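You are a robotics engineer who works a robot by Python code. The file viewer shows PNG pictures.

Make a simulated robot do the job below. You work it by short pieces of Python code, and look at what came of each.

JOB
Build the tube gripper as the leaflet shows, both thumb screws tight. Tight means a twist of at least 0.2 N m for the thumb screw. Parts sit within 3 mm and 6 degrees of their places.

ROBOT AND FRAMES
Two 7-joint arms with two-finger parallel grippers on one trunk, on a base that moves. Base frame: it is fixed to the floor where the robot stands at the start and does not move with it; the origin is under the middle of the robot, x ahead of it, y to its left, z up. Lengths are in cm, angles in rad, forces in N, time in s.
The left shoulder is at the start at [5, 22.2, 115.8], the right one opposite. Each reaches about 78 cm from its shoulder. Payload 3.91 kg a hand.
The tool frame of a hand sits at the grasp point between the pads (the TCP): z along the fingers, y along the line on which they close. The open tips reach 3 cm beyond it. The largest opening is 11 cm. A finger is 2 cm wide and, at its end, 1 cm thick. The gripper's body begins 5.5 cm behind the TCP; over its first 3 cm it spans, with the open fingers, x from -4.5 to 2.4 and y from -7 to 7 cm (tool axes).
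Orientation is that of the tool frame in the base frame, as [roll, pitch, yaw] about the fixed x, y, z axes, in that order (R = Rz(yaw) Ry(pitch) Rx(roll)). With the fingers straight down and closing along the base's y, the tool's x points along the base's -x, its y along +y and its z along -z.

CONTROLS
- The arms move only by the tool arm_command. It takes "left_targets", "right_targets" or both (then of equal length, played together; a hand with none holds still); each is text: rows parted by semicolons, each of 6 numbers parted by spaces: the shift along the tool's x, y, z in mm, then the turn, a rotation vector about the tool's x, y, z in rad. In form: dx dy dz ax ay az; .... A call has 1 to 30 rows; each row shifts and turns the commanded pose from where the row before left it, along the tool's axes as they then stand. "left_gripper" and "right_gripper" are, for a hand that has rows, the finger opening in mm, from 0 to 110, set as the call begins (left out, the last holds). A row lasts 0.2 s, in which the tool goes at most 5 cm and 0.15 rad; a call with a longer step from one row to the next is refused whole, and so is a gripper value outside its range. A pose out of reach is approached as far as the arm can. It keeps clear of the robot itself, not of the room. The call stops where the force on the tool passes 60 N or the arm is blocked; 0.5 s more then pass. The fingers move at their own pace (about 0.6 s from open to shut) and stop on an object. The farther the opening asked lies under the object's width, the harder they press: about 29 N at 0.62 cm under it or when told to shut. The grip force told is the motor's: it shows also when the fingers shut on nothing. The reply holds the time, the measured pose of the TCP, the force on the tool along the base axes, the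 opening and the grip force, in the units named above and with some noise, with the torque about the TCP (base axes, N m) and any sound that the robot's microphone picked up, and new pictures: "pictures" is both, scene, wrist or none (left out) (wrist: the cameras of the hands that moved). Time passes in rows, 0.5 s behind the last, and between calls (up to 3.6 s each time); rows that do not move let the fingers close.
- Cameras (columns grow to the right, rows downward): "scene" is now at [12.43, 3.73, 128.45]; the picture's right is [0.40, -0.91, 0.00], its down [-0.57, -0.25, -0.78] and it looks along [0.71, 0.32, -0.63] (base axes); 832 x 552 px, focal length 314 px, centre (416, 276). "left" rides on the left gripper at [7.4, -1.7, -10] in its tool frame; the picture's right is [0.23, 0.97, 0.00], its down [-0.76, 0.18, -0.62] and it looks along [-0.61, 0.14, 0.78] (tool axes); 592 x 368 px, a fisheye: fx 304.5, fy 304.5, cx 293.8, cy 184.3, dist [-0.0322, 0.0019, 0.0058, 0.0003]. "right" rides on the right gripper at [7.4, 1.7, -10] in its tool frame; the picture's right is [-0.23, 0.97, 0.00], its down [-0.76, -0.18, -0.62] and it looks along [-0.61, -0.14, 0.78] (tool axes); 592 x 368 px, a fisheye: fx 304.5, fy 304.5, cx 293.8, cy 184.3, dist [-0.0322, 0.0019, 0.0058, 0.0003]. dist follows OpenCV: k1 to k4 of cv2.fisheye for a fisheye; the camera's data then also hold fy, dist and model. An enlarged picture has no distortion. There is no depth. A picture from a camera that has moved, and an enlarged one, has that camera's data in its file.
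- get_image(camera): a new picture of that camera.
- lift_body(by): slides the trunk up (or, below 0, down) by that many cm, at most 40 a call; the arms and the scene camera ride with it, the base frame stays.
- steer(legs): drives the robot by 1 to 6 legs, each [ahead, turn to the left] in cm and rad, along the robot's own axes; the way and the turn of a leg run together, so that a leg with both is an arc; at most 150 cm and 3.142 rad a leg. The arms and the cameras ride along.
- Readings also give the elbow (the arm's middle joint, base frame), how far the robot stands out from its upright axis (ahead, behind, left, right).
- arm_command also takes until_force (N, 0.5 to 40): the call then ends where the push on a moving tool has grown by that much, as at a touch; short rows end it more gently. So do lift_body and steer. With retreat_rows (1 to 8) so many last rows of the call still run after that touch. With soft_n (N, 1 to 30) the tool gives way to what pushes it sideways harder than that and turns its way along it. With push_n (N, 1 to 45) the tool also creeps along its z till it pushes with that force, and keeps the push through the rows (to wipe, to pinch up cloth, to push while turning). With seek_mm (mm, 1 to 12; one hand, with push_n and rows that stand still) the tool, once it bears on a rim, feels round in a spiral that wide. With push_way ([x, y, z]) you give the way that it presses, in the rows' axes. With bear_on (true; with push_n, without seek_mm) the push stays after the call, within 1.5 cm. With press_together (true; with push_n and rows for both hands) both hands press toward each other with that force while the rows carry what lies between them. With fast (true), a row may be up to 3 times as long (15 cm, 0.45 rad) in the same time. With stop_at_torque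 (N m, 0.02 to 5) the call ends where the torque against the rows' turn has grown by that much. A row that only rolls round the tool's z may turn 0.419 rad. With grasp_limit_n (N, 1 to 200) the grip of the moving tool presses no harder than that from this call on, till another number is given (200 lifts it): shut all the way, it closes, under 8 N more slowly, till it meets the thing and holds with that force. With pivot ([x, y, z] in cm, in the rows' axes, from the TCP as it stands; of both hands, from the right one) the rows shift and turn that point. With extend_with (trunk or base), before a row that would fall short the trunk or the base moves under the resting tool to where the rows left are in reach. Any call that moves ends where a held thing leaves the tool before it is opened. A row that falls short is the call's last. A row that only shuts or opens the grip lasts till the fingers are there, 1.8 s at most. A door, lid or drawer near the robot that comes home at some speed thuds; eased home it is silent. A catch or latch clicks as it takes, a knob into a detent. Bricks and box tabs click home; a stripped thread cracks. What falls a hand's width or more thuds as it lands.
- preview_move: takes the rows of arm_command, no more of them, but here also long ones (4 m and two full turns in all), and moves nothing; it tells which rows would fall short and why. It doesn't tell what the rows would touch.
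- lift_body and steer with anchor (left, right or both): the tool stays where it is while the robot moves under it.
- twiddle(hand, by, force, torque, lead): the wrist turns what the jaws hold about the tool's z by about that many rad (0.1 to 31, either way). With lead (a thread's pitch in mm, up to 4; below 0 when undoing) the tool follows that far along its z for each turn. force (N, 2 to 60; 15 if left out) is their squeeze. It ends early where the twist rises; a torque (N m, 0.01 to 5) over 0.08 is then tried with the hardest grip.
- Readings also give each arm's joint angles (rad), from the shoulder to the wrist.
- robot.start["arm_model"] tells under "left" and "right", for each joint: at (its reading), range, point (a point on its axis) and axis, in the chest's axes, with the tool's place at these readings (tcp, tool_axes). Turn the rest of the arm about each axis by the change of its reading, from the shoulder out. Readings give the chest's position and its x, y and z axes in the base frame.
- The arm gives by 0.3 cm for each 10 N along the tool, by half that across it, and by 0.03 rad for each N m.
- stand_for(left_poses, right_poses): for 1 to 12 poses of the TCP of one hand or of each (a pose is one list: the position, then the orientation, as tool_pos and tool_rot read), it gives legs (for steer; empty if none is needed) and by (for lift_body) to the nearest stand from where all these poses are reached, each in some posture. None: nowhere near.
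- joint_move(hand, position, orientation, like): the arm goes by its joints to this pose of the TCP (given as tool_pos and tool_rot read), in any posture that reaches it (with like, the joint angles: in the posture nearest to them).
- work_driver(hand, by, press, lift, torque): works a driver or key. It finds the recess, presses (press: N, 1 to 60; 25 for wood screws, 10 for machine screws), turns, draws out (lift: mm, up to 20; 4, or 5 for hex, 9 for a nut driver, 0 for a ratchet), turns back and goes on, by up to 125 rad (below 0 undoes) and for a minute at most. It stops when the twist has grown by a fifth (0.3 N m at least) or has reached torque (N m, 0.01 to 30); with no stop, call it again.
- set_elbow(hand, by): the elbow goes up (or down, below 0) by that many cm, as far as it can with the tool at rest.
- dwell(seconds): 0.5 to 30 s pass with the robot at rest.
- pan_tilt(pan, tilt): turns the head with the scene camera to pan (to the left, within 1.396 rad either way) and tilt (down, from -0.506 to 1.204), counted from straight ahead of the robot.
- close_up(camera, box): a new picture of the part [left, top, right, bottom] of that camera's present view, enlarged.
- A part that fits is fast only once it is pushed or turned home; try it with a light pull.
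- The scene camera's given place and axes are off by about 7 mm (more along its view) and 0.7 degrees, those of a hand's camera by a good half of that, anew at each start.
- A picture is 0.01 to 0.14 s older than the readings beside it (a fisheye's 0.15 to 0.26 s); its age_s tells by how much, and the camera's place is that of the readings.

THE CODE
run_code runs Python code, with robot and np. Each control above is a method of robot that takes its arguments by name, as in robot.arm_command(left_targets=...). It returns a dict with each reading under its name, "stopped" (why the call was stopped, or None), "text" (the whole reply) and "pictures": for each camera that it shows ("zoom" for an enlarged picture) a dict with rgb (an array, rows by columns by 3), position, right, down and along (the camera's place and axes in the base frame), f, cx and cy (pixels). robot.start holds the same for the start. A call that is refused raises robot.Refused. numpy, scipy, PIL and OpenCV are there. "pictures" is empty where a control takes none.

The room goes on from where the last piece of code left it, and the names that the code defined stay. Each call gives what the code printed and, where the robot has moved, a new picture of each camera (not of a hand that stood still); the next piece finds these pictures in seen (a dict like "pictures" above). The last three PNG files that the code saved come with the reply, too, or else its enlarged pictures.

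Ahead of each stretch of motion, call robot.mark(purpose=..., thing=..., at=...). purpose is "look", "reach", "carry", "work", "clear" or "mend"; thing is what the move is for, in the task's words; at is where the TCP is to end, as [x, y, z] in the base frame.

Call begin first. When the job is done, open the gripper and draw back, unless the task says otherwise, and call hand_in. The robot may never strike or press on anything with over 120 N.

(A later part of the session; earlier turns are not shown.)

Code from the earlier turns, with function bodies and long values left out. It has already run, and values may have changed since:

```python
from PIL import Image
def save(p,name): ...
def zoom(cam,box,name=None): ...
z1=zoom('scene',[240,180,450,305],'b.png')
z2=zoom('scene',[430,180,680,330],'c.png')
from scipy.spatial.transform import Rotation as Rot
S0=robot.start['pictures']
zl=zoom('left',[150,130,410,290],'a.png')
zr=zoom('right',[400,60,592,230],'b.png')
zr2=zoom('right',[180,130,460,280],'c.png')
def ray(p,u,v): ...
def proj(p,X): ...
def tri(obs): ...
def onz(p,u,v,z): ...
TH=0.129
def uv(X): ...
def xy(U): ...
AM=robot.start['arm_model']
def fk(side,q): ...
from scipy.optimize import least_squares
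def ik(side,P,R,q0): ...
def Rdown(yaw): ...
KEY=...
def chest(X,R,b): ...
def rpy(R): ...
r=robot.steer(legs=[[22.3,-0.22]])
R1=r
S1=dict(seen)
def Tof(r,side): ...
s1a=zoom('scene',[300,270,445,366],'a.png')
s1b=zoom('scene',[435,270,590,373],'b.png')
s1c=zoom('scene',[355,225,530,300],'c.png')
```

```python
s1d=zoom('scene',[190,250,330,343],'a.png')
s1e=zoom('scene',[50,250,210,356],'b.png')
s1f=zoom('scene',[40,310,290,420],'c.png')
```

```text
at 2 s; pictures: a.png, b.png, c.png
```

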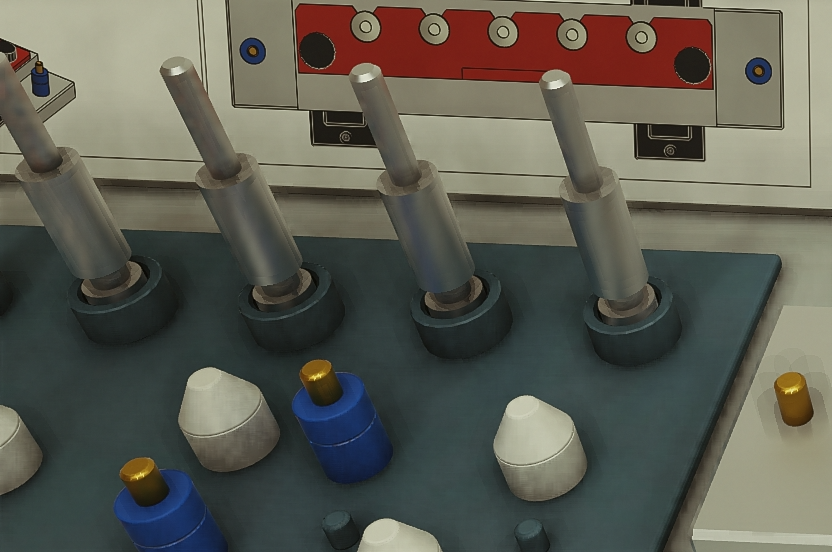

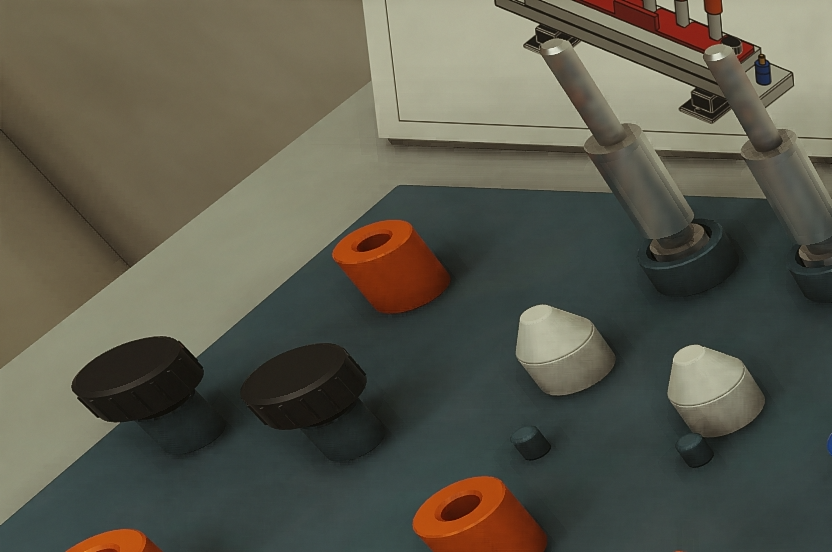

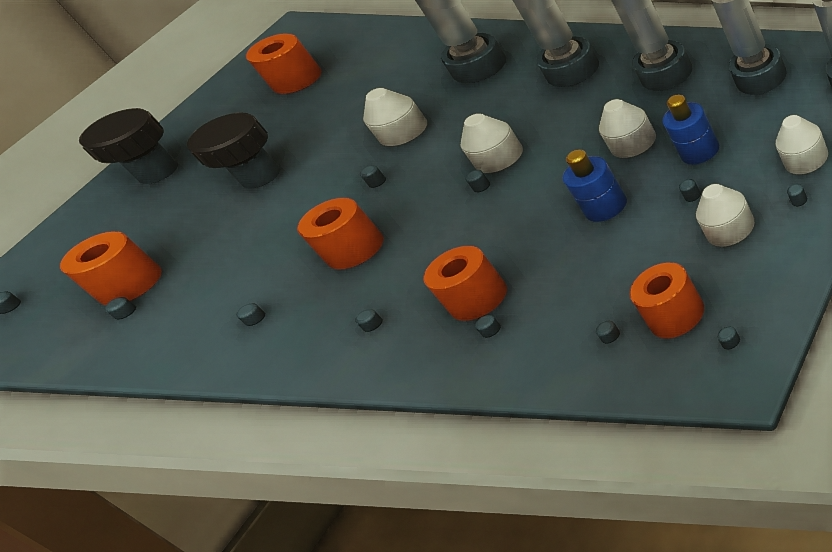

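```python
l1a=zoom('left',[265,0,405,140],'a.png')
l1b=zoom('left',[395,0,535,130],'b.png')
l1c=zoom('left',[90,10,250,170],'c.png')
l1d=zoom('left',[10,50,130,170])
l1e=zoom('left',[130,130,260,240])
```

```text
at 2 s; pictures: a.png, b.png, c.png
```

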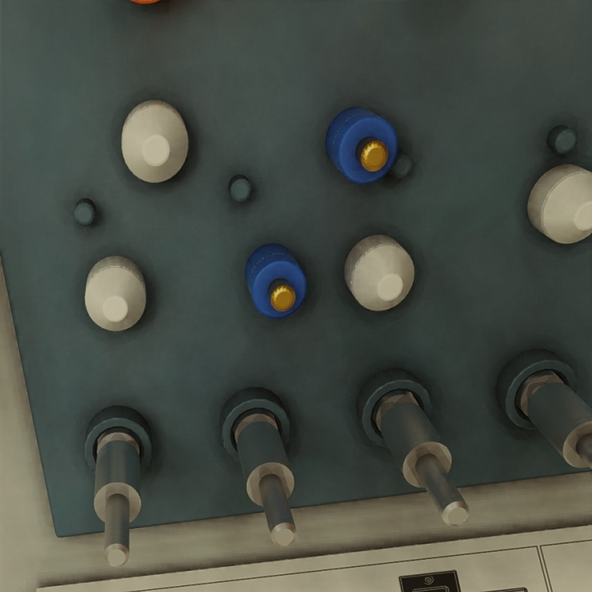

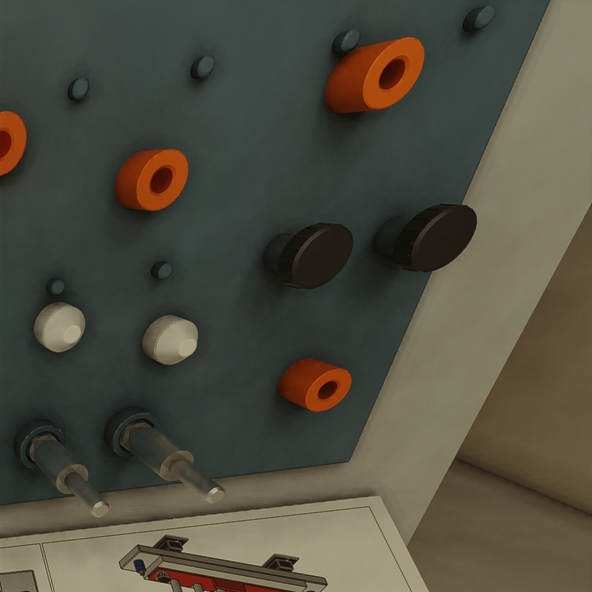

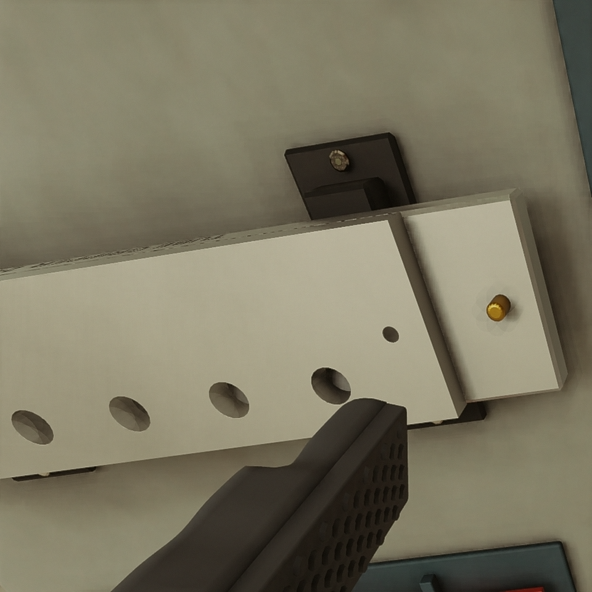

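```python
r1a=zoom('right',[230,30,400,170],'a.png')
r1b=zoom('right',[375,0,525,110],'b.png')
r1c=zoom('right',[320,85,520,230],'c.png')
```

```text
at 2 s; pictures: a.png, b.png, c.png
```

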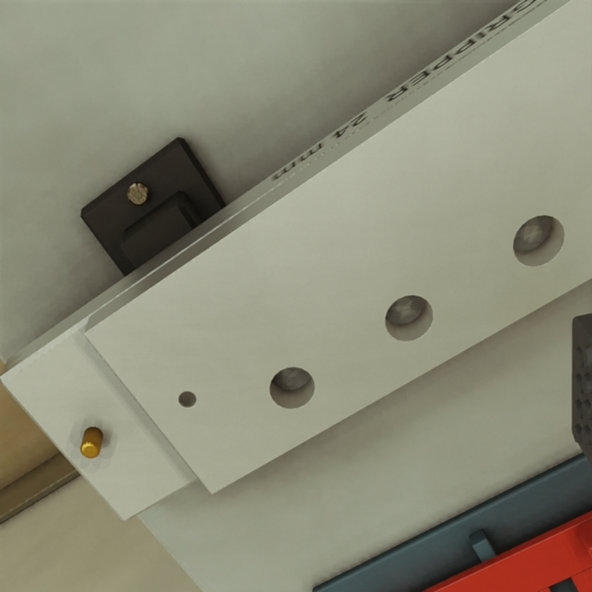

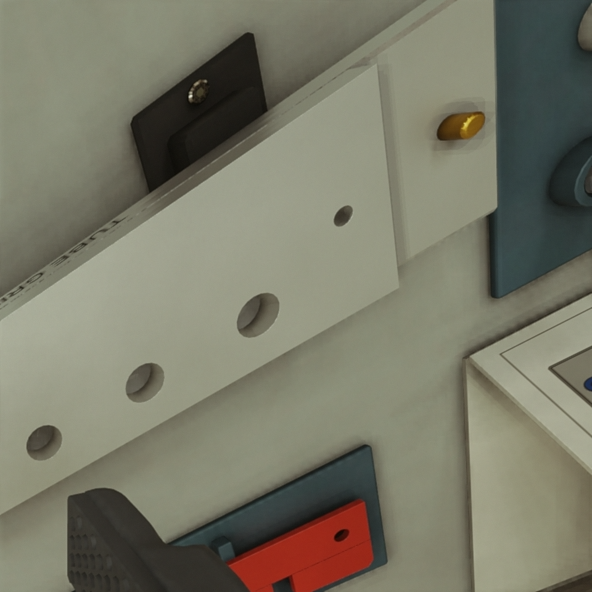

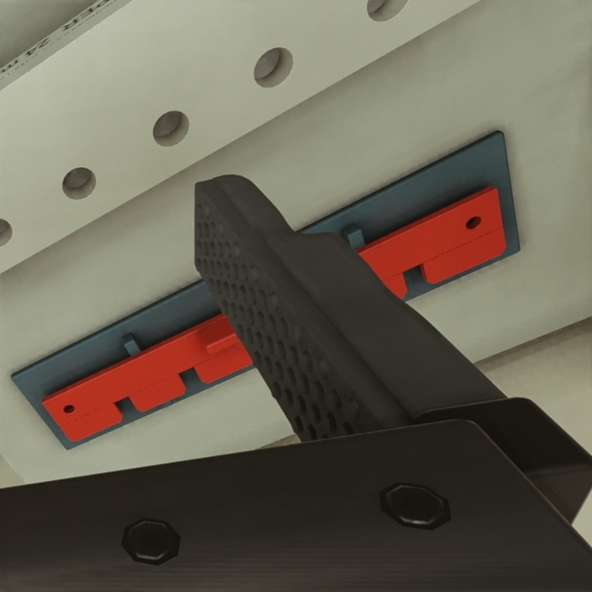

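```python
for p in (S1['left'],l1a,l1b,l1c): print(p['position'],p['along'],p['right'])
for p in (S1['scene'],s1a,s1b,s1f): print(p['position'],p['along'],p['right'])
OBS=[]
def add(cam,p,grp,d,sig=1.0):
    for k,(u,v) in d.items(): OBS.append((cam,p,grp,k,u,v,sig))
add('scene',z1,'s0',{'O1':(267,172),'O2':(180,286),'O3':(342,288),'O4':(447,333),'O5':(610,366),'T1':(174,208),'T2':(253,221),'B1':(534,268),'B2':(607,242),'W1':(358,211),'W2':(441,237),'P1':(391,67),'P2':(474,78),'P3':(561,89),'P4':(650,101),'P5':(741,113)},1.5)
add('scene',z2,'s0',{'studL':(79,227),'sL':(156,231),'H1':(218,225),'H2':(301,237),'H3':(386,250),'H4':(474,263),'H5':(565,277),'sR':(640,306),'studR':(733,329),'chL':(183,148)},1.2)
add('left',zl,'l0',{'O1':(452,363),'O2':(458,248),'O3':(341,265),'O4':(246,236),'O5':(121,223),'T1':(494,316),'T2':(430,312),'B1':(206,297),'B2':(172,327),'W1':(367,335),'W2':(296,318)},1.5)
add('right',zr,'r0',{'O1':(454,331),'O2':(493,205),'O3':(348,271),'O4':(254,277),'O5':(137,307),'P1':(407,423),'P2':(334,437)},1.5)
add('right',zr2,'r0',{'studL':(489,277),'sL':(429,299),'H1':(388,325)},1.5)
add('scene',s1a,'s1',{'studL':(131,255),'sL':(304,247),'H1':(447.5,204),'H2':(627,211),'cFL':(205,368),'cBL':(276,142)})
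add('scene',s1b,'s1',{'H3':(32,203),'H4':(202,210),'H5':(373,216.5),'sR':(513,268.5),'studR':(682,289),'cFR':(613,393),'cBR':(538,170)})
add('scene',s1c,'s1',{'chL':(94,270),'chR':(713.5,293),'H1':(109.5,480),'H2':(258,486),'H3':(408,492),'H4':(559,498),'H5':(711,504)})
add('scene',s1d,'s1',{'P3':(175,65),'P4':(365,72),'P5':(555,77),'W3':(205,378),'B2':(316,369),'W5':(523,406),'B1':(137,468),'W4':(382,530),'studL':(790,382)})
add('scene',s1e,'s1',{'P1':(554,45),'P2':(718,52),'O1':(373.5,242),'W1':(535,314),'W2':(689,355),'T1':(131,365),'T2':(298,372),'O3':(460,507)})
add('scene',s1f,'s1',{'O1':(271.5,48),'O2':(94,253),'O3':(327.5,217.5),'O4':(453,267.5),'O5':(659,285)})
add('left',l1a,'l1',{'W4':(156,150),'W5':(115,309),'B1':(374,155),'B2':(283,298),'W3':(390,287),'P5':(117,556),'P4':(283,535),'P3':(456,514)})
add('left',l1b,'l1',{'O2':(393,73),'O3':(162,180),'O1':(328,389),'T1':(444,235),'T2':(323,254),'W2':(72,334),'W1':(188,347),'P2':(100,509),'P1':(216,495)})
add('left',l1c,'l1',{'studL':(495,311),'sL':(390.5,334.5),'H1':(331,385.5),'H2':(229,399.5),'H3':(129.5,413.5),'H4':(32,427.5)})
add('right',r1a,'r1',{'studR':(89.5,449),'sR':(187,399),'H5':(292,387.5),'H4':(409,317.5),'H3':(538.5,240.5),'cBR':(212,493),'cFR':(85,332)})
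add('right',r1b,'r1',{'studL':(473,125),'sL':(343.5,215.5),'H1':(258,315),'H2':(145,382),'H3':(44,442),'chL':(341.5,535),'cFL':(377,65),'cBL':(398,287)})
add('right',r1c,'r1',{'chL':(473,223),'chR':(69,409),'H4':(79,183),'H3':(171,128),'H2':(273.5,67)})
CAL={c:np.zeros(6) for c in ('scene','left','right')}
def corr(p,e,g=None):
    C=np.array([p['right'],p['down'],p['along']],float).T
    U,_,Vt=np.linalg.svd(C);C=U@Vt
    q=dict(p); pos=np.array(p['position'])+C@e[:3]; C=C@Rot.from_rotvec(e[3:]).as_matrix()
    if g is not None:
        pos=pos+g[:3]; C=Rot.from_rotvec(g[3:]).as_matrix()@C
    q['position']=pos;q['right'],q['down'],q['along']=C.T
    return q
PTS={}; GRP={}
FIX={}   # name -> (xyz, sigma) points known from touch
def BA(verbose=True,gs=(0.03,0.001)):
    names=sorted({o[3] for o in OBS}); names=[n for n in names if len({o[2] for o in OBS if o[3]==n})>=2 or n in FIX]
    grps=sorted({o[2] for o in OBS}); cams=['scene','left','right']
    ob=[o for o in OBS if o[3] in names]
    X0=[PTS[n] if n in PTS else (FIX[n][0] if n in FIX else tri([(o[1],o[4],o[5]) for o in ob if o[3]==n])[0]) for n in names]
    x0=np.r_[np.concatenate([CAL[c] for c in cams]),np.concatenate([GRP.get(g,np.zeros(6)) for g in grps]),np.concatenate(X0)]
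    ng=len(grps)
    pics={}
    for o in ob: pics.setdefault(id(o[1]),[]).append(o)
    def f(x):
        res=[]
        for i,c in enumerate(cams):
            k=1 if c=='scene' else 0.55
            res+=list(x[6*i:6*i+3]/(0.45*k))+list(x[6*i+3:6*i+6]/(0.008*k))
        G=x[18:18+6*ng].reshape(-1,6); P=x[18+6*ng:].reshape(-1,3)
        res+=list((G/np.array([gs[0]]*3+[gs[1]]*3)).ravel())
        for l in pics.values():
            o=l[0]; ci=cams.index(o[0]); q=corr(o[1],x[6*ci:6*ci+6],G[grps.index(o[2])])
            for o in l: res+=list((proj(q,P[names.index(o[3])])-o[4:6])/o[6])
        for n,(X,sg) in FIX.items():
            if n in names: res+=list((P[names.index(n)]-X)/sg)
        return np.array(res)
    s=least_squares(f,x0,loss='soft_l1',f_scale=2,x_scale='jac')
    x=s.x; cov=np.linalg.inv(s.jac.T@s.jac); sd=np.sqrt(np.diag(cov))
    for i,c in enumerate(cams): CAL[c]=x[6*i:6*i+6]; print(c,CAL[c][:3],np.degrees(CAL[c][3:]),'sd',sd[6*i:6*i+3],np.degrees(sd[6*i+3:6*i+6]))
    for i,g in enumerate(grps): GRP[g]=x[18+6*i:24+6*i]
    for i,n in enumerate(names):
        PTS[n]=x[18+6*ng+3*i:21+6*ng+3*i]
        if verbose: print(n,PTS[n],uv(PTS[n]),sd[18+6*ng+3*i:21+6*ng+3*i])
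    bad=[]
    for o in ob:
        e=proj(corr(o[1],CAL[o[0]],GRP[o[2]]),PTS[o[3]])-o[4:6]
        if np.linalg.norm(e)>2*o[6]: bad.append((o[2],o[3],e.round(1)))
    print('rms',np.sqrt(np.mean(s.fun**2)),bad)
BA()
print({g:(v[:3],np.degrees(v[3:])) for g,v in GRP.items()})
```

```text
[ 55.57  26.38 126.41] [ 0.623  0.001 -0.782] [-0.002  1.    -0.001]
[ 55.57  26.38 126.41] [ 0.623  0.001 -0.782] [-0.002  1.    -0.001]
[ 55.57  26.38 126.41] [ 0.623  0.001 -0.782] [-0.002  1.    -0.001]
[ 55.57  26.38 126.41] [ 0.623  0.001 -0.782] [-0.002  1.    -0.001]
[ 35.    -1.67 128.45] [ 0.766  0.146 -0.626] [ 0.188 -0.982  0.   ]
[ 35.    -1.67 128.45] [ 0.766  0.146 -0.626] [ 0.188 -0.982  0.   ]
[ 35.    -1.67 128.45] [ 0.766  0.146 -0.626] [ 0.188 -0.982  0.   ]
[ 35.    -1.67 128.45] [ 0.766  0.146 -0.626] [ 0.188 -0.982  0.   ]
scene [ 0.161  0.253 -0.352] [-0.154  0.28   0.094] sd [0.157 0.203 0.164] [0.16  0.129 0.136]
left [ 0.069 -0.225  0.054] [-0.169  0.025  0.38 ] sd [0.193 0.201 0.178] [0.159 0.152 0.147]
right [ 0.083  0.155 -0.095] [ 0.04  -0.187 -0.021] sd [0.164 0.184 0.17 ] [0.154 0.166 0.153]
B1 [60.261 33.881 92.564] [64.119 25.848 92.564] [0.217 0.23  0.203]
B2 [64.276 31.559 92.535] [67.802 23.028 92.535] [0.22  0.229 0.204]
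H1 [67.82  10.176 94.475] [68.565  1.367 94.475] [0.201 0.194 0.197]
H2 [68.44   5.376 94.482] [68.562 -3.473 94.482] [0.198 0.188 0.2  ]
H3 [69.083  0.571 94.469] [68.583 -8.32  94.469] [0.197 0.182 0.204]
H4 [69.715 -4.226 94.467] [ 68.592 -13.159  94.467] [0.197 0.178 0.209]
H5 [70.402 -9.025 94.398] [ 68.656 -18.007  94.398] [0.211 0.176 0.229]
O1 [64.741 55.516 91.45 ] [71.345 46.727 91.45 ] [0.261 0.293 0.241]
O2 [52.552 51.625 91.29 ] [58.757 44.436 91.29 ] [0.237 0.269 0.223]
O3 [55.977 43.482 91.275] [61.106 35.92  91.275] [0.228 0.252 0.213]
O4 [54.66  35.962 91.356] [58.832 28.631 91.356] [0.224 0.247 0.22 ]
O5 [55.55  27.021 91.234] [58.565 19.651 91.234] [0.215 0.228 0.219]
P1 [67.45  46.739 98.77 ] [72.902 37.673 98.77 ] [0.247 0.264 0.225]
P2 [68.161 41.608 98.685] [72.948 32.494 98.685] [0.24  0.25  0.217]
P3 [68.863 36.48  98.682] [72.983 27.318 98.682] [0.229 0.234 0.207]
P4 [69.562 31.299 98.642] [73.011 22.091 98.642] [0.223 0.224 0.202]
P5 [70.285 26.169 98.632] [73.068 16.91  98.632] [0.217 0.216 0.198]
T1 [58.045 56.437 92.292] [64.823 48.502 92.292] [0.251 0.289 0.236]
T2 [58.765 51.365 92.231] [64.884 43.379 92.231] [0.245 0.277 0.23 ]
W1 [62.66  47.151 91.678] [68.205 38.698 91.678] [0.243 0.266 0.225]
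W2 [62.036 41.094 91.657] [66.807 32.773 91.657] [0.232 0.251 0.217]
W3 [64.19  35.213 91.591] [68.187 26.663 91.591] [0.226 0.237 0.21 ]
W4 [60.262 27.42  91.564] [63.288 19.44  91.564] [0.21  0.22  0.202]
W5 [64.85  26.133 91.567] [67.673 17.573 91.567] [0.215 0.221 0.204]
cBL [69.355 15.576 94.427] [70.782  6.525 94.427] [0.219 0.211 0.213]
cBR [ 73.232 -13.82   94.415] [ 70.846 -23.126  94.415] [0.235 0.183 0.254]
cFL [61.26  14.471 94.411] [62.613  6.47  94.411] [0.198 0.201 0.204]
cFR [ 65.134 -14.857  94.335] [ 62.681 -23.113  94.335] [0.196 0.174 0.243]
chL [84.131 15.808 90.419] [85.466  4.854 90.419] [0.278 0.231 0.239]
chR [ 87.634 -10.424  90.248] [ 85.565 -21.611  90.248] [0.441 0.209 0.37 ]
sL [65.576 13.431 94.481] [66.759  4.884 94.481] [0.2   0.197 0.196]
sR [ 69.097 -12.756  94.368] [ 66.882 -21.539  94.368] [0.207 0.176 0.235]
studL [64.768 17.956 94.119] [66.539  9.475 94.119] [0.203 0.204 0.194]
studR [ 69.473 -17.341  94.036] [ 66.665 -26.134  94.036] [0.212 0.18  0.246]
rms 0.49170484818684157 [('s1', 'T2', array([-1.6,  1.4])), ('l1', 'T2', array([-2. ,  1.8]))]
{'l0': (array([0.013, 0.   , 0.01 ]), array([ 0.015, -0.045, -0.018])), 'l1': (array([-0.014,  0.004, -0.013]), array([0.006, 0.038, 0.006])), 'r0': (array([-0.003,  0.   , -0.012]), array([-0.032,  0.029, -0.013])), 'r1': (array([ 0.004, -0.   ,  0.015]), array([ 0.017, -0.03 ,  0.008])), 's0': (array([-0.011, -0.01 ,  0.006]), array([-0.022,  0.003,  0.004])), 's1': (array([ 0.012,  0.006, -0.006]), array([ 0.018, -0.005, -0.008]))}
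at 2 s; pictures: none, as the robot has not moved
```

```python
from PIL import ImageDraw
def cp(cam,p): return corr(p,CAL[cam])
def overlay(cam,p,pts,name,lines=(),k=1,col=(0,255,0)):
    im=Image.fromarray(np.asarray(p['rgb']).astype(np.uint8)); 
    if k!=1: im=im.resize((int(im.width*k),int(im.height*k)),Image.LANCZOS)
    d=ImageDraw.Draw(im); q=cp(cam,p)
    for X in pts:
        u,v=(proj(q,X)+0.5)*k-0.5; d.line([u-4,v,u+4,v],fill=col); d.line([u,v-4,u,v+4],fill=col)
    for L in lines:
        d.line([tuple((proj(q,X)+0.5)*k-0.5) for X in L],fill=col)
    im.save(name)
P,R=Tof(R1,'left')
fl=[[P+R@np.array(c) for c in [(1,s*5.5,-3),(1,s*5.5,3),(-1,s*5.5,3),(-1,s*5.5,-3)]] for s in (1,-1)]
fa=zoom('left',[120,90,220,190]); fb=zoom('left',[370,135,470,235]); fc=zoom('scene',[130,130,280,220])
def bright(p,g=0.55):
    q=dict(p); q['rgb']=(255*(np.asarray(p['rgb'])/255.)**g).astype(np.uint8); return q
overlay('left',bright(fa),[],'a.png',fl,k=1.4);overlay('left',bright(fb),[],'b.png',fl,k=1.4);overlay('scene',bright(fc),[],'c.png',fl)
```

```text
at 2 s; pictures: a.png, b.png, c.png
```

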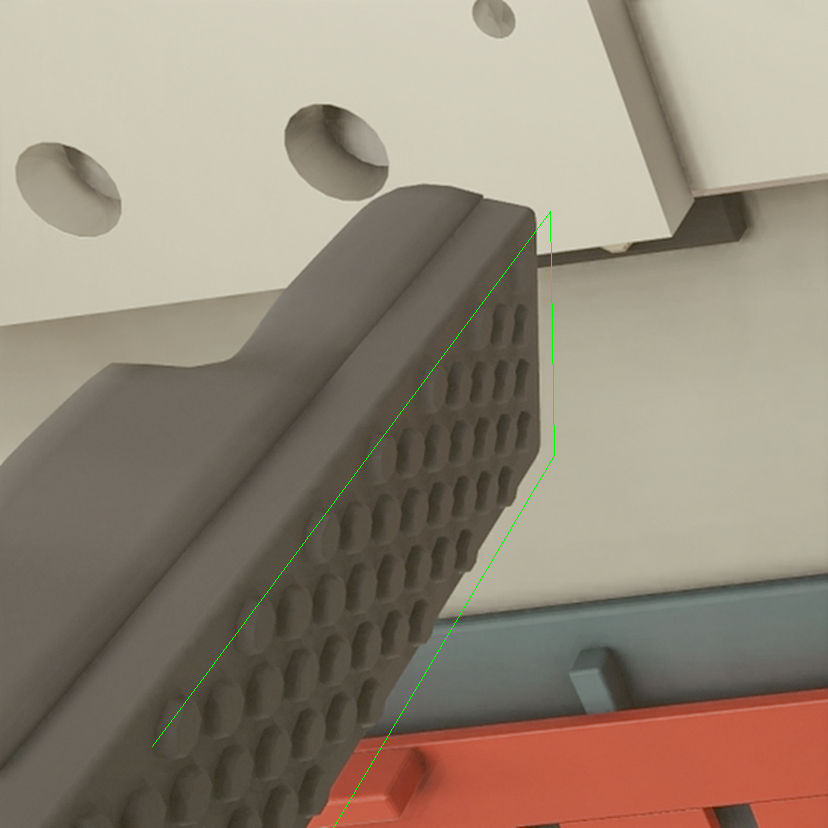

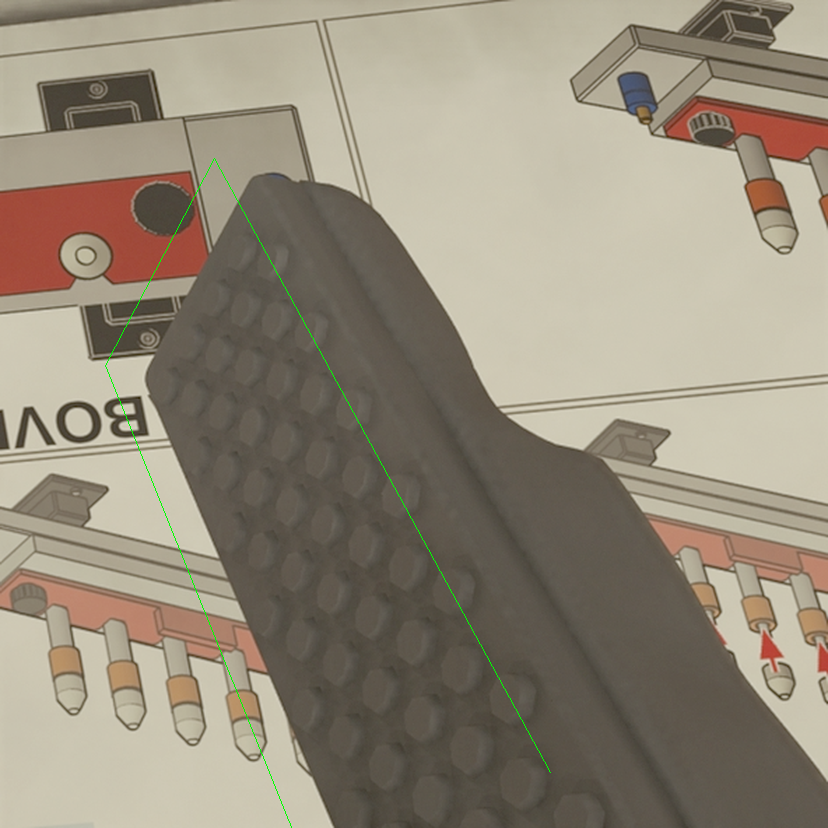

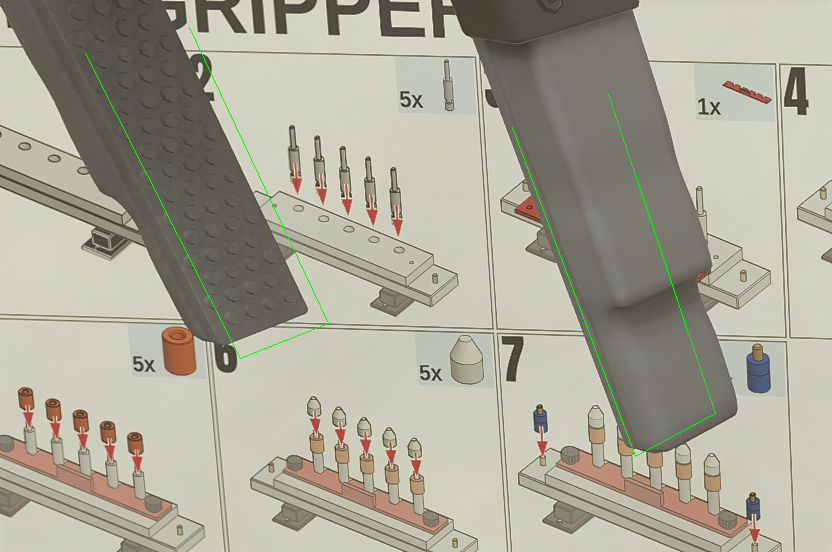

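```python
P,R=Tof(R1,'right')
fl=[[P+R@np.array(c) for c in [(1,s*5.62,-3),(1,s*5.62,3),(-1,s*5.62,3),(-1,s*5.62,-3)]] for s in (1,-1)]
ga=zoom('right',[130,130,230,230]); gb=zoom('right',[380,85,480,185]); gc=zoom('scene',[450,130,670,276])
overlay('right',bright(ga),[],'a.png',fl,k=1.4);overlay('right',bright(gb),[],'b.png',fl,k=1.4);overlay('scene',bright(gc),[],'c.png',fl,k=1.4)
```

```text
at 2 s; pictures: a.png, b.png, c.png
```

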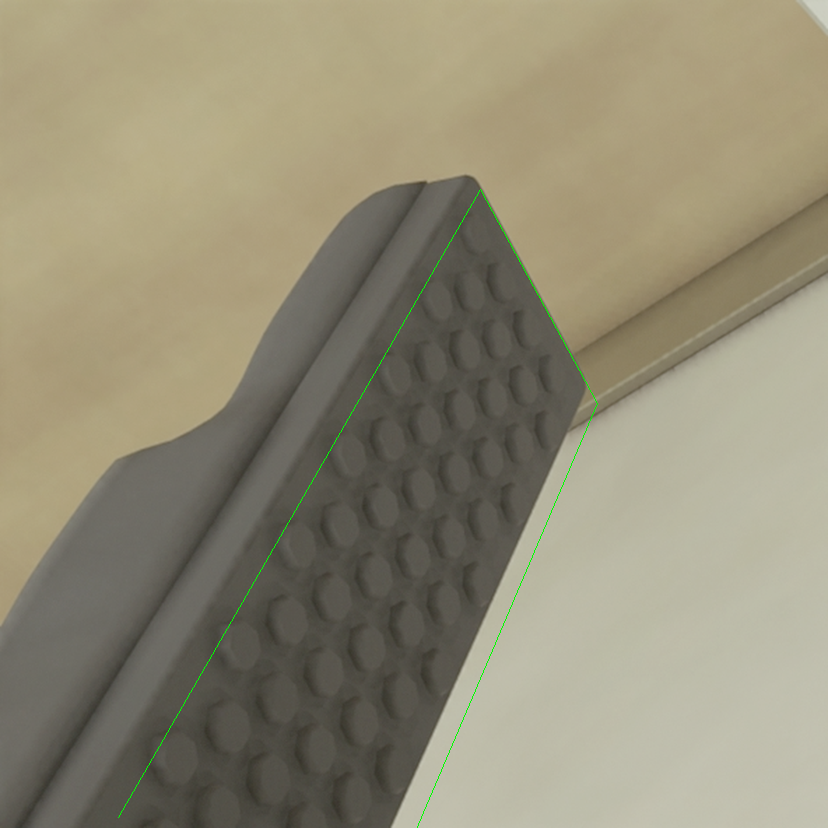

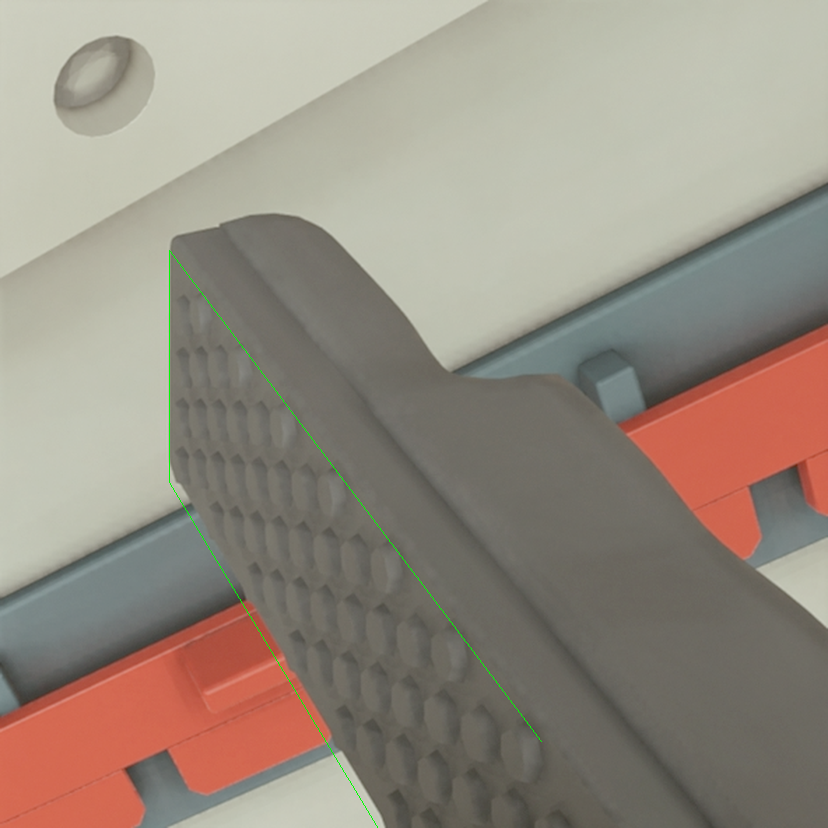

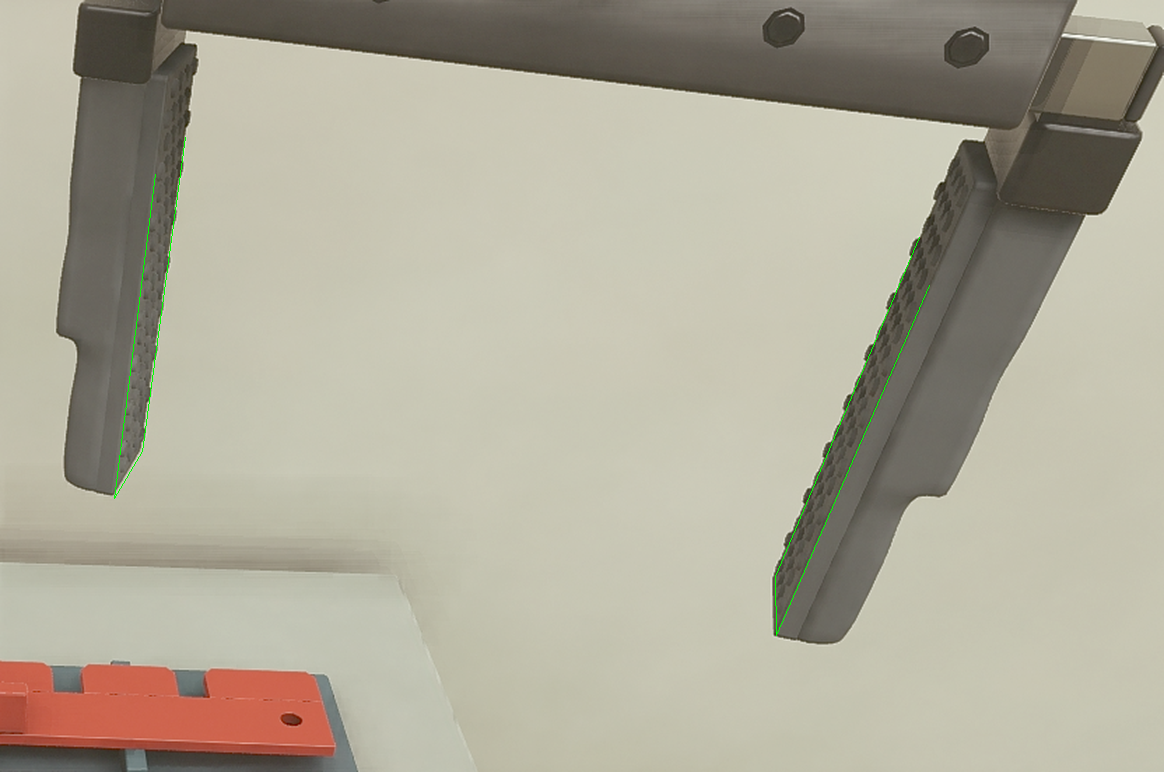

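```python
for side,t in (('left','L'),('right','R')):
    P,R=Tof(R1,side)
    for sx in (1,-1):
        for sy in (1,-1): FIX[f'f{t}{sx}{sy}']=(P+R@np.array([sx*0.98,sy*5.6,3]),np.array([0.05,0.05,0.05]))
k=1/1.4
def sc(d,k): return {a:(b[0]*k,b[1]*k) for a,b in d.items()}
add('left',fa,'l1',sc({'fL1-1':(537,208),'fL-1-1':(541,454)},k),3)
add('left',fb,'l1',sc({'fL11':(256,170),'fL-11':(143,379)},k),3)
add('scene',fc,'s1',{'fL11':(231,347),'fL-11':(309,313)},2.5)
add('right',ga,'r1',sc({'fR1-1':(474,176),'fR-1-1':(587,387)},k),3)
add('right',gb,'r1',sc({'fR11':(171,241),'fR-11':(170,474)},k),3)
add('scene',gc,'s1',sc({'fR11':(114,494),'fR1-1':(775,636),'fR-1-1':(773,577)},k),2)
BA()
for n in FIX: print(n,PTS[n]-FIX[n][0])
```

```text
scene [ 0.197  0.255 -0.185] [-0.255  0.398 -0.031] sd [0.076 0.084 0.06 ] [0.113 0.093 0.082]
left [-0.01  -0.24   0.311] [-0.052 -0.093  0.276] sd [0.053 0.057 0.063] [0.126 0.107 0.098]
right [0.147 0.202 0.061] [ 0.054 -0.382 -0.167] sd [0.056 0.057 0.061] [0.12  0.113 0.091]
B1 [60.332 33.711 92.358] [64.167 25.67  92.358] [0.066 0.06  0.077]
B2 [64.342 31.391 92.333] [67.846 22.853 92.333] [0.069 0.06  0.079]
H1 [67.891 10.043 94.33 ] [68.619  1.226 94.33 ] [0.063 0.042 0.07 ]
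H2 [68.513  5.248 94.349] [68.619 -3.609 94.349] [0.064 0.04  0.073]
H3 [69.159  0.449 94.348] [68.642 -8.452 94.348] [0.066 0.039 0.078]
H4 [69.794 -4.346 94.356] [ 68.655 -13.288  94.356] [0.073 0.041 0.085]
H5 [70.478 -9.143 94.308] [ 68.716 -18.133  94.308] [0.1   0.048 0.113]
O1 [64.807 55.322 91.167] [71.385 46.526 91.167] [0.11  0.142 0.123]
O2 [52.627 51.434 91.037] [58.806 44.236 91.037] [0.082 0.104 0.106]
O3 [56.052 43.3   91.041] [61.156 35.73  91.041] [0.076 0.086 0.092]
O4 [54.741 35.799 91.14 ] [58.892 28.459 91.14 ] [0.091 0.107 0.117]
O5 [55.633 26.868 91.044] [58.627 19.488 91.044] [0.089 0.089 0.12 ]
P1 [67.52  46.574 98.508] [72.95  37.501 98.508] [0.101 0.115 0.105]
P2 [68.228 41.446 98.442] [72.993 32.324 98.442] [0.094 0.096 0.098]
P3 [68.927 36.32  98.457] [73.027 27.152 98.457] [0.077 0.066 0.082]
P4 [69.626 31.148 98.434] [73.054 21.932 98.434] [0.071 0.055 0.075]
P5 [70.349 26.025 98.439] [73.112 16.759 98.439] [0.067 0.048 0.071]
T1 [58.117 56.245 92.014] [64.87  48.302 92.014] [0.097 0.135 0.12 ]
T2 [58.838 51.179 91.967] [64.932 43.184 91.967] [0.095 0.124 0.116]
W1 [62.727 46.965 91.425] [68.248 38.506 91.425] [0.092 0.107 0.108]
W2 [62.104 40.915 91.425] [66.852 32.586 91.425] [0.083 0.089 0.1  ]
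W3 [64.253 35.036 91.381] [68.227 26.479 91.381] [0.075 0.07  0.09 ]
W4 [60.331 27.253 91.383] [63.336 19.265 91.383] [0.064 0.055 0.076]
W5 [64.914 25.968 91.385] [67.715 17.401 91.385] [0.069 0.056 0.081]
cBL [69.425 15.437 94.262] [70.834  6.378 94.262] [0.097 0.072 0.111]
cBR [ 73.309 -13.935  94.335] [ 70.907 -23.25   94.335] [0.139 0.069 0.152]
cFL [61.339 14.335 94.257] [62.673  6.326 94.257] [0.067 0.059 0.09 ]
cFR [ 65.219 -14.974  94.262] [ 62.75  -23.24   94.262] [0.087 0.06  0.119]
chL [84.152 15.639 90.263] [85.464  4.683 90.263] [0.167 0.092 0.151]
chR [ 87.64  -10.547  90.187] [ 85.555 -21.733  90.187] [0.377 0.092 0.313]
fL-1-1 [ 62.795  20.66  113.385] [ 64.931  12.41  113.385] [0.038 0.037 0.045]
fL-11 [ 65.314  31.587 113.413] [ 68.835  22.923 113.413] [0.04  0.038 0.044]
fL1-1 [ 60.878  21.109 113.377] [ 63.088  13.102 113.377] [0.036 0.036 0.046]
fL11 [ 63.428  32.018 113.374] [ 67.02   23.593 113.374] [0.039 0.039 0.042]
fR-1-1 [ 61.735 -13.707 113.053] [ 59.458 -21.534 113.053] [0.038 0.038 0.041]
fR-11 [ 64.305  -2.811 113.062] [ 63.409 -11.06  113.062] [0.04  0.035 0.045]
fR1-1 [ 59.841 -13.263 113.046] [ 57.637 -20.851 113.046] [0.036 0.037 0.042]
fR11 [ 62.385  -2.366 113.064] [ 61.562 -10.372 113.064] [0.037 0.033 0.041]
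sL [65.649 13.295 94.329] [66.814  4.739 94.329] [0.06  0.044 0.068]
sR [ 69.177 -12.873  94.288] [ 66.946 -21.665  94.288] [0.098 0.056 0.117]
studL [64.839 17.812 93.955] [66.592  9.323 93.955] [0.06  0.046 0.066]
studR [ 69.554 -17.457  93.97 ] [ 66.73 -26.26  93.97] [0.107 0.071 0.128]
rms 0.49425378882388976 [('s1', 'T2', array([-1.7,  1.4])), ('l1', 'T1', array([-1.3,  1.5])), ('l1', 'T2', array([-2.1,  1.8])), ('s1', 'fL11', array([-4.6,  2. ]))]
fL11 [ 0.017  0.003 -0.003]
fL1-1 [-0.006  0.005 -0.005]
fL-11 [-0.007  0.015  0.034]
fL-1-1 [ 0.001 -0.001  0.001]
fR11 [-0.002 -0.01   0.008]
fR1-1 [-0.008  0.001 -0.016]
fR-11 [ 0.009 -0.011  0.005]
fR-1-1 [-0.023  0.002 -0.011]
at 2 s; pictures: none, as the robot has not moved
```

```python
TH=0.134
def T(*obs): return tri([(cp(c,p),u,v) for c,p,u,v in obs])
for n,a,b in [('P5',(s1d,589,183),(l1a,117,502)),('P4',(s1d,406,178),(l1a,270,483)),('P3',(s1d,226,172),(l1a,427,465)),('P2',(s1e,768,144),(l1b,72,479)),('P1',(s1e,612,139),(l1b,177,465))]:
    X,e=T(('scene',)+a,('left',)+b); print(n,uv(X),uv(PTS[n]),e)
print('mat corner',uv(T(('scene',s1d,781,255),('left',l1a,57,537))[0]))
def circ(C,r,n=48,ax=None):
    return [np.array(C)+r*np.array([np.cos(t),np.sin(t),0]) for t in np.linspace(0,2*np.pi,n)]
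def at(n,z): return np.r_[PTS[n][:2],z]
pz=zoom('scene',[245,252,330,320])
L=[]
for n in ('P5','P4'):
    L+=[circ(at(n,98.3),0.39),circ(at(n,94.6),0.75),circ(at(n,90.6),0.75),circ(at(n,90.0),0.75),circ(at(n,89.9),1.25),circ(at(n,88.7),1.25)]
overlay('scene',bright(pz,.7),[],'a.png',L,k=1.5)
L=[circ(PTS[h],0.82) for h in ('H1','H2','H3','H4','H5')]+[circ(PTS[h],0.33) for h in ('sL','sR')]+[circ(PTS[h],0.38) for h in ('studL','studR')]+[circ(at(h,92.9),0.38) for h in ('studL','studR')]
overlay('right',r1a,[],'b.png',L,k=1.6)
overlay('scene',s1a,[],'c.png',L,k=1.5)
```

```text
P5 [73.145 16.363 94.755] [73.195 16.394 98.439] [0.0, 0.0]
P4 [73.165 21.59  94.706] [73.163 21.566 98.434] [0.03, 0.03]
P3 [73.272 26.843 94.61 ] [73.162 26.786 98.457] [0.06, 0.06]
P2 [73.229 32.016 94.695] [73.153 31.959 98.442] [0.05, 0.05]
P1 [73.231 37.253 94.654] [73.137 37.136 98.508] [0.04, 0.04]
mat corner [77.208 13.21  88.561]
at 2 s; pictures: a.png, b.png, c.png
```

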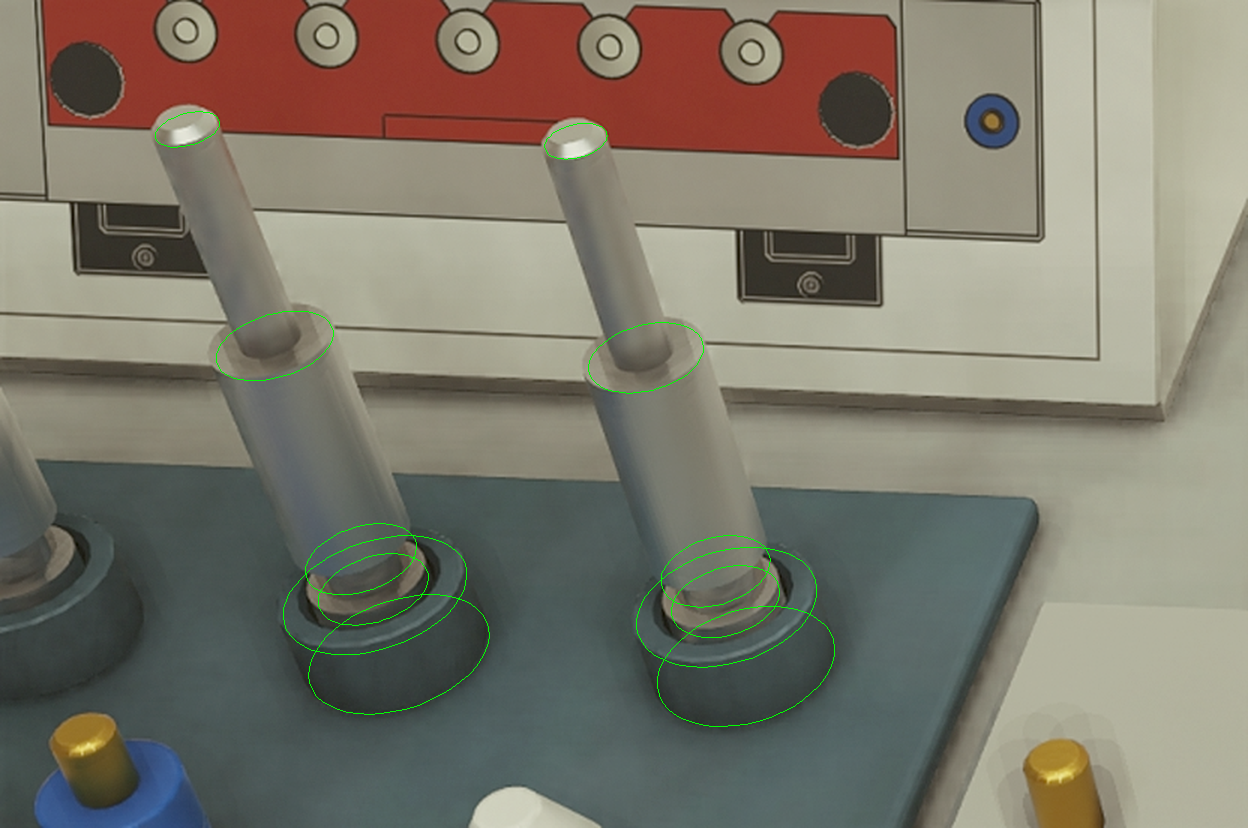

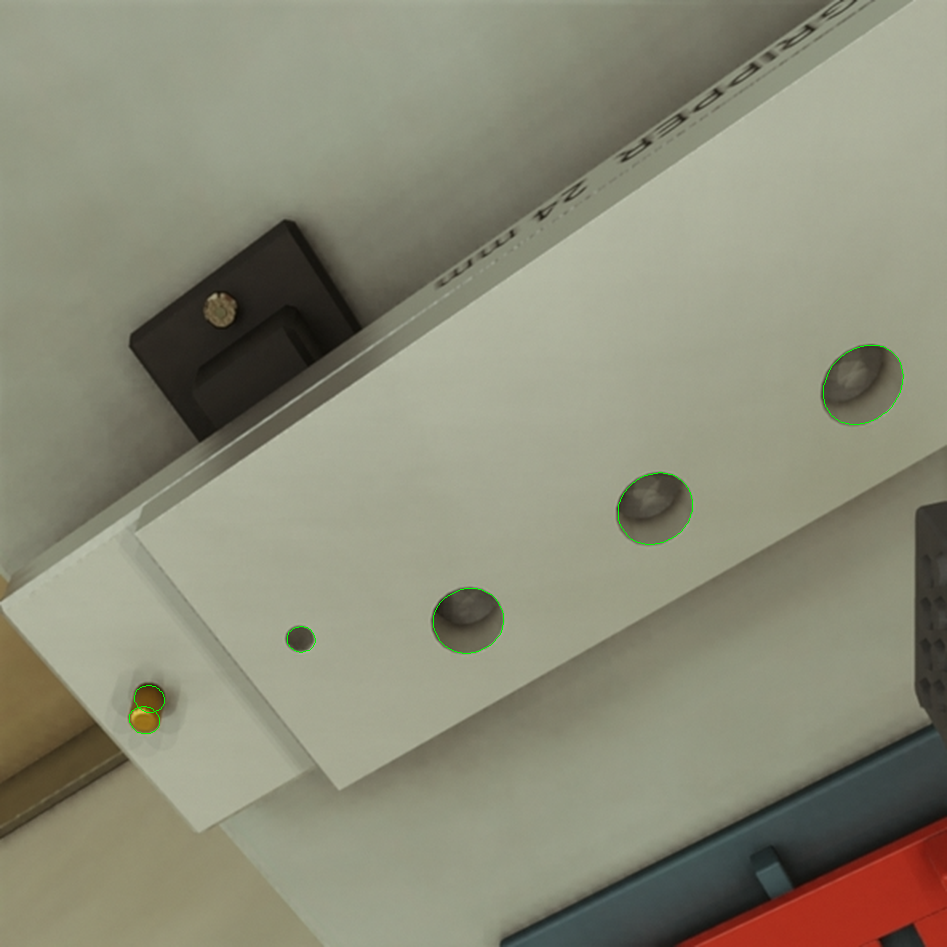

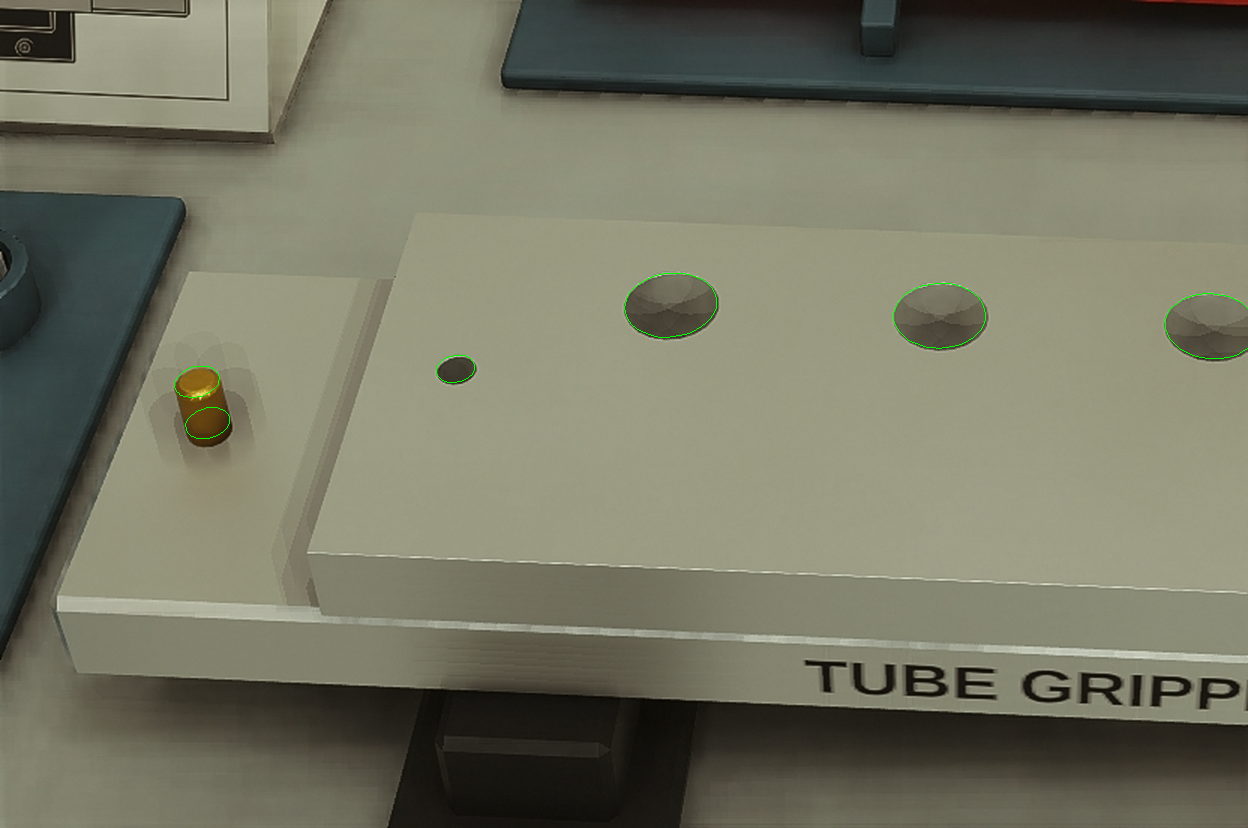

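```python
print('box',T(('right',S0['right'],80,37),('right',S1['right'],83,28)))
print(onz(S0['right'],80,37,0),onz(S1['right'],83,28,0),onz(S1['right'],45,195,0),onz(S0['right'],17,168,0))
def Ruv(yaw=0,tilt=0):
    return Rot.from_euler('z',TH+yaw).as_matrix()@Rot.from_euler('y',-tilt).as_matrix()@Rdown(0)
CUR={s:Tof(R1,s) for s in ('left','right')}
from scipy.spatial.transform import Slerp
def path(P0,R0,wps,R_end=None,vmax=4.0,amax=1.3,blend=3.0,rmax=0.13,rot_span=(0,1),n_min=2):
    """rounded polyline, smooth timing; returns poses per row"""
    pts=[np.array(P0,float)]+[np.array(w,float) for w in wps]
    dense=[pts[0]]
    for i in range(1,len(pts)-1):
        a,b,c=pts[i-1],pts[i],pts[i+1]
        bl=blend[i-1] if hasattr(blend,'__len__') else blend
        la,lc=np.linalg.norm(b-a),np.linalg.norm(c-b)
        da=min(bl,la*(0.9 if i==1 else 0.5)); dc=min(bl,lc*(0.9 if i==len(pts)-2 else 0.5))
        p0=b+(a-b)/max(la,1e-9)*da; p2=b+(c-b)/max(lc,1e-9)*dc
        for t in np.linspace(0,1,14): dense.append((1-t)**2*p0+2*t*(1-t)*b+t*t*p2)
    dense.append(pts[-1]); dense=np.array(dense)
    s=np.r_[0,np.cumsum(np.linalg.norm(np.diff(dense,axis=0),axis=1))]; L=s[-1]
    R_end=R0 if R_end is None else R_end
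    rv=Rot.from_matrix(R0.T@R_end).as_rotvec(); ang=np.linalg.norm(rv)
    for n in range(n_min,80):
        na=min(max(1,int(round(vmax/amax))),(n+1)//2)
        w=np.array([min(i+0.6,n-i-0.4,na) for i in range(n)],float); f=np.cumsum(w)/w.sum()
        g=np.clip((f-rot_span[0])/(rot_span[1]-rot_span[0]),0,1)
        if L*w.max()/w.sum()<=vmax and L*w[0]/w.sum()<=amax and ang*np.diff(np.r_[0,g]).max()<=rmax: break
    out=[]
    for fi,gi in zip(f,g):
        out.append((np.array([np.interp(fi*L,s,dense[:,j]) for j in range(3)]),R0@Rot.from_rotvec(rv*gi).as_matrix()))
    return out
def rows(P0,R0,poses):
    o=[]
    for P,R in poses:
        d=R0.T@(P-P0)*10; a=Rot.from_matrix(R0.T@R).as_rotvec()
        o.append(' '.join(f'{x:.3f}' for x in d)+' '+' '.join(f'{x:.5f}' for x in a)); P0,R0=P,R
    return '; '.join(o)
PK=xy([59,-43,107]); RK=Ruv(1.33,0.87)
b=(22.03,-2.49,-0.228,115.9)
q,e=ik('right',*chest(PK,RK,b),np.array(AM['right']['at'])); print(q,e,fk('right',q)[2][3])
cam=PK+RK@np.array([7.4,1.7,-10]); C=RK@np.array([[-0.228,0.974,0],[-0.76,-0.178,-0.6245],[-0.608,-0.142,0.781]]).T
pk=dict(S1['right']); pk.update(position=cam,right=C[:,0],down=C[:,1],along=C[:,2])
print(uv(cam))
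for n in ('H1','H5','studR','studL'): print(n,proj(pk,PTS[n]),proj(pk,at(n,106)))
ps=path(*CUR['right'],[PK],RK)
print(len(ps)); print(robot.preview_move(right_targets=rows(*CUR['right'],ps))['text'])
```

```text
box (array([ 20.606, -86.498,  14.478]), [0.37, 0.37])
[ 19.517 -96.573   0.   ] [ 16.544 -96.432   0.   ] [  72.634 -218.512    0.   ] [  69.433 -212.136    0.   ]
[ 2.252  1.022 -2.516  2.123 -2.072  0.065 -2.952] 16.00539590686537 [ 18.842 -47.011   9.143]
[ 54.388 -54.651 107.792]
H1 [322.531 119.676] [333.978 179.358]
H5 [280.699  95.59 ] [296.054 181.589]
studR [265.979  70.548] [284.76 179.74]
studL [341.553 122.32 ] [352.332 177.116]
18
right hand would fall short: row 11, 12, 13, 14, 15, 16, 17 (row 11: joint 7 at its end (1 is at the shoulder); short by 1.4 cm and 0.087 rad; another posture of the arm reaches the last pose; with extend_with the robot looks for a place from which the rows are in reach)
at 2 s; pictures: scene
```

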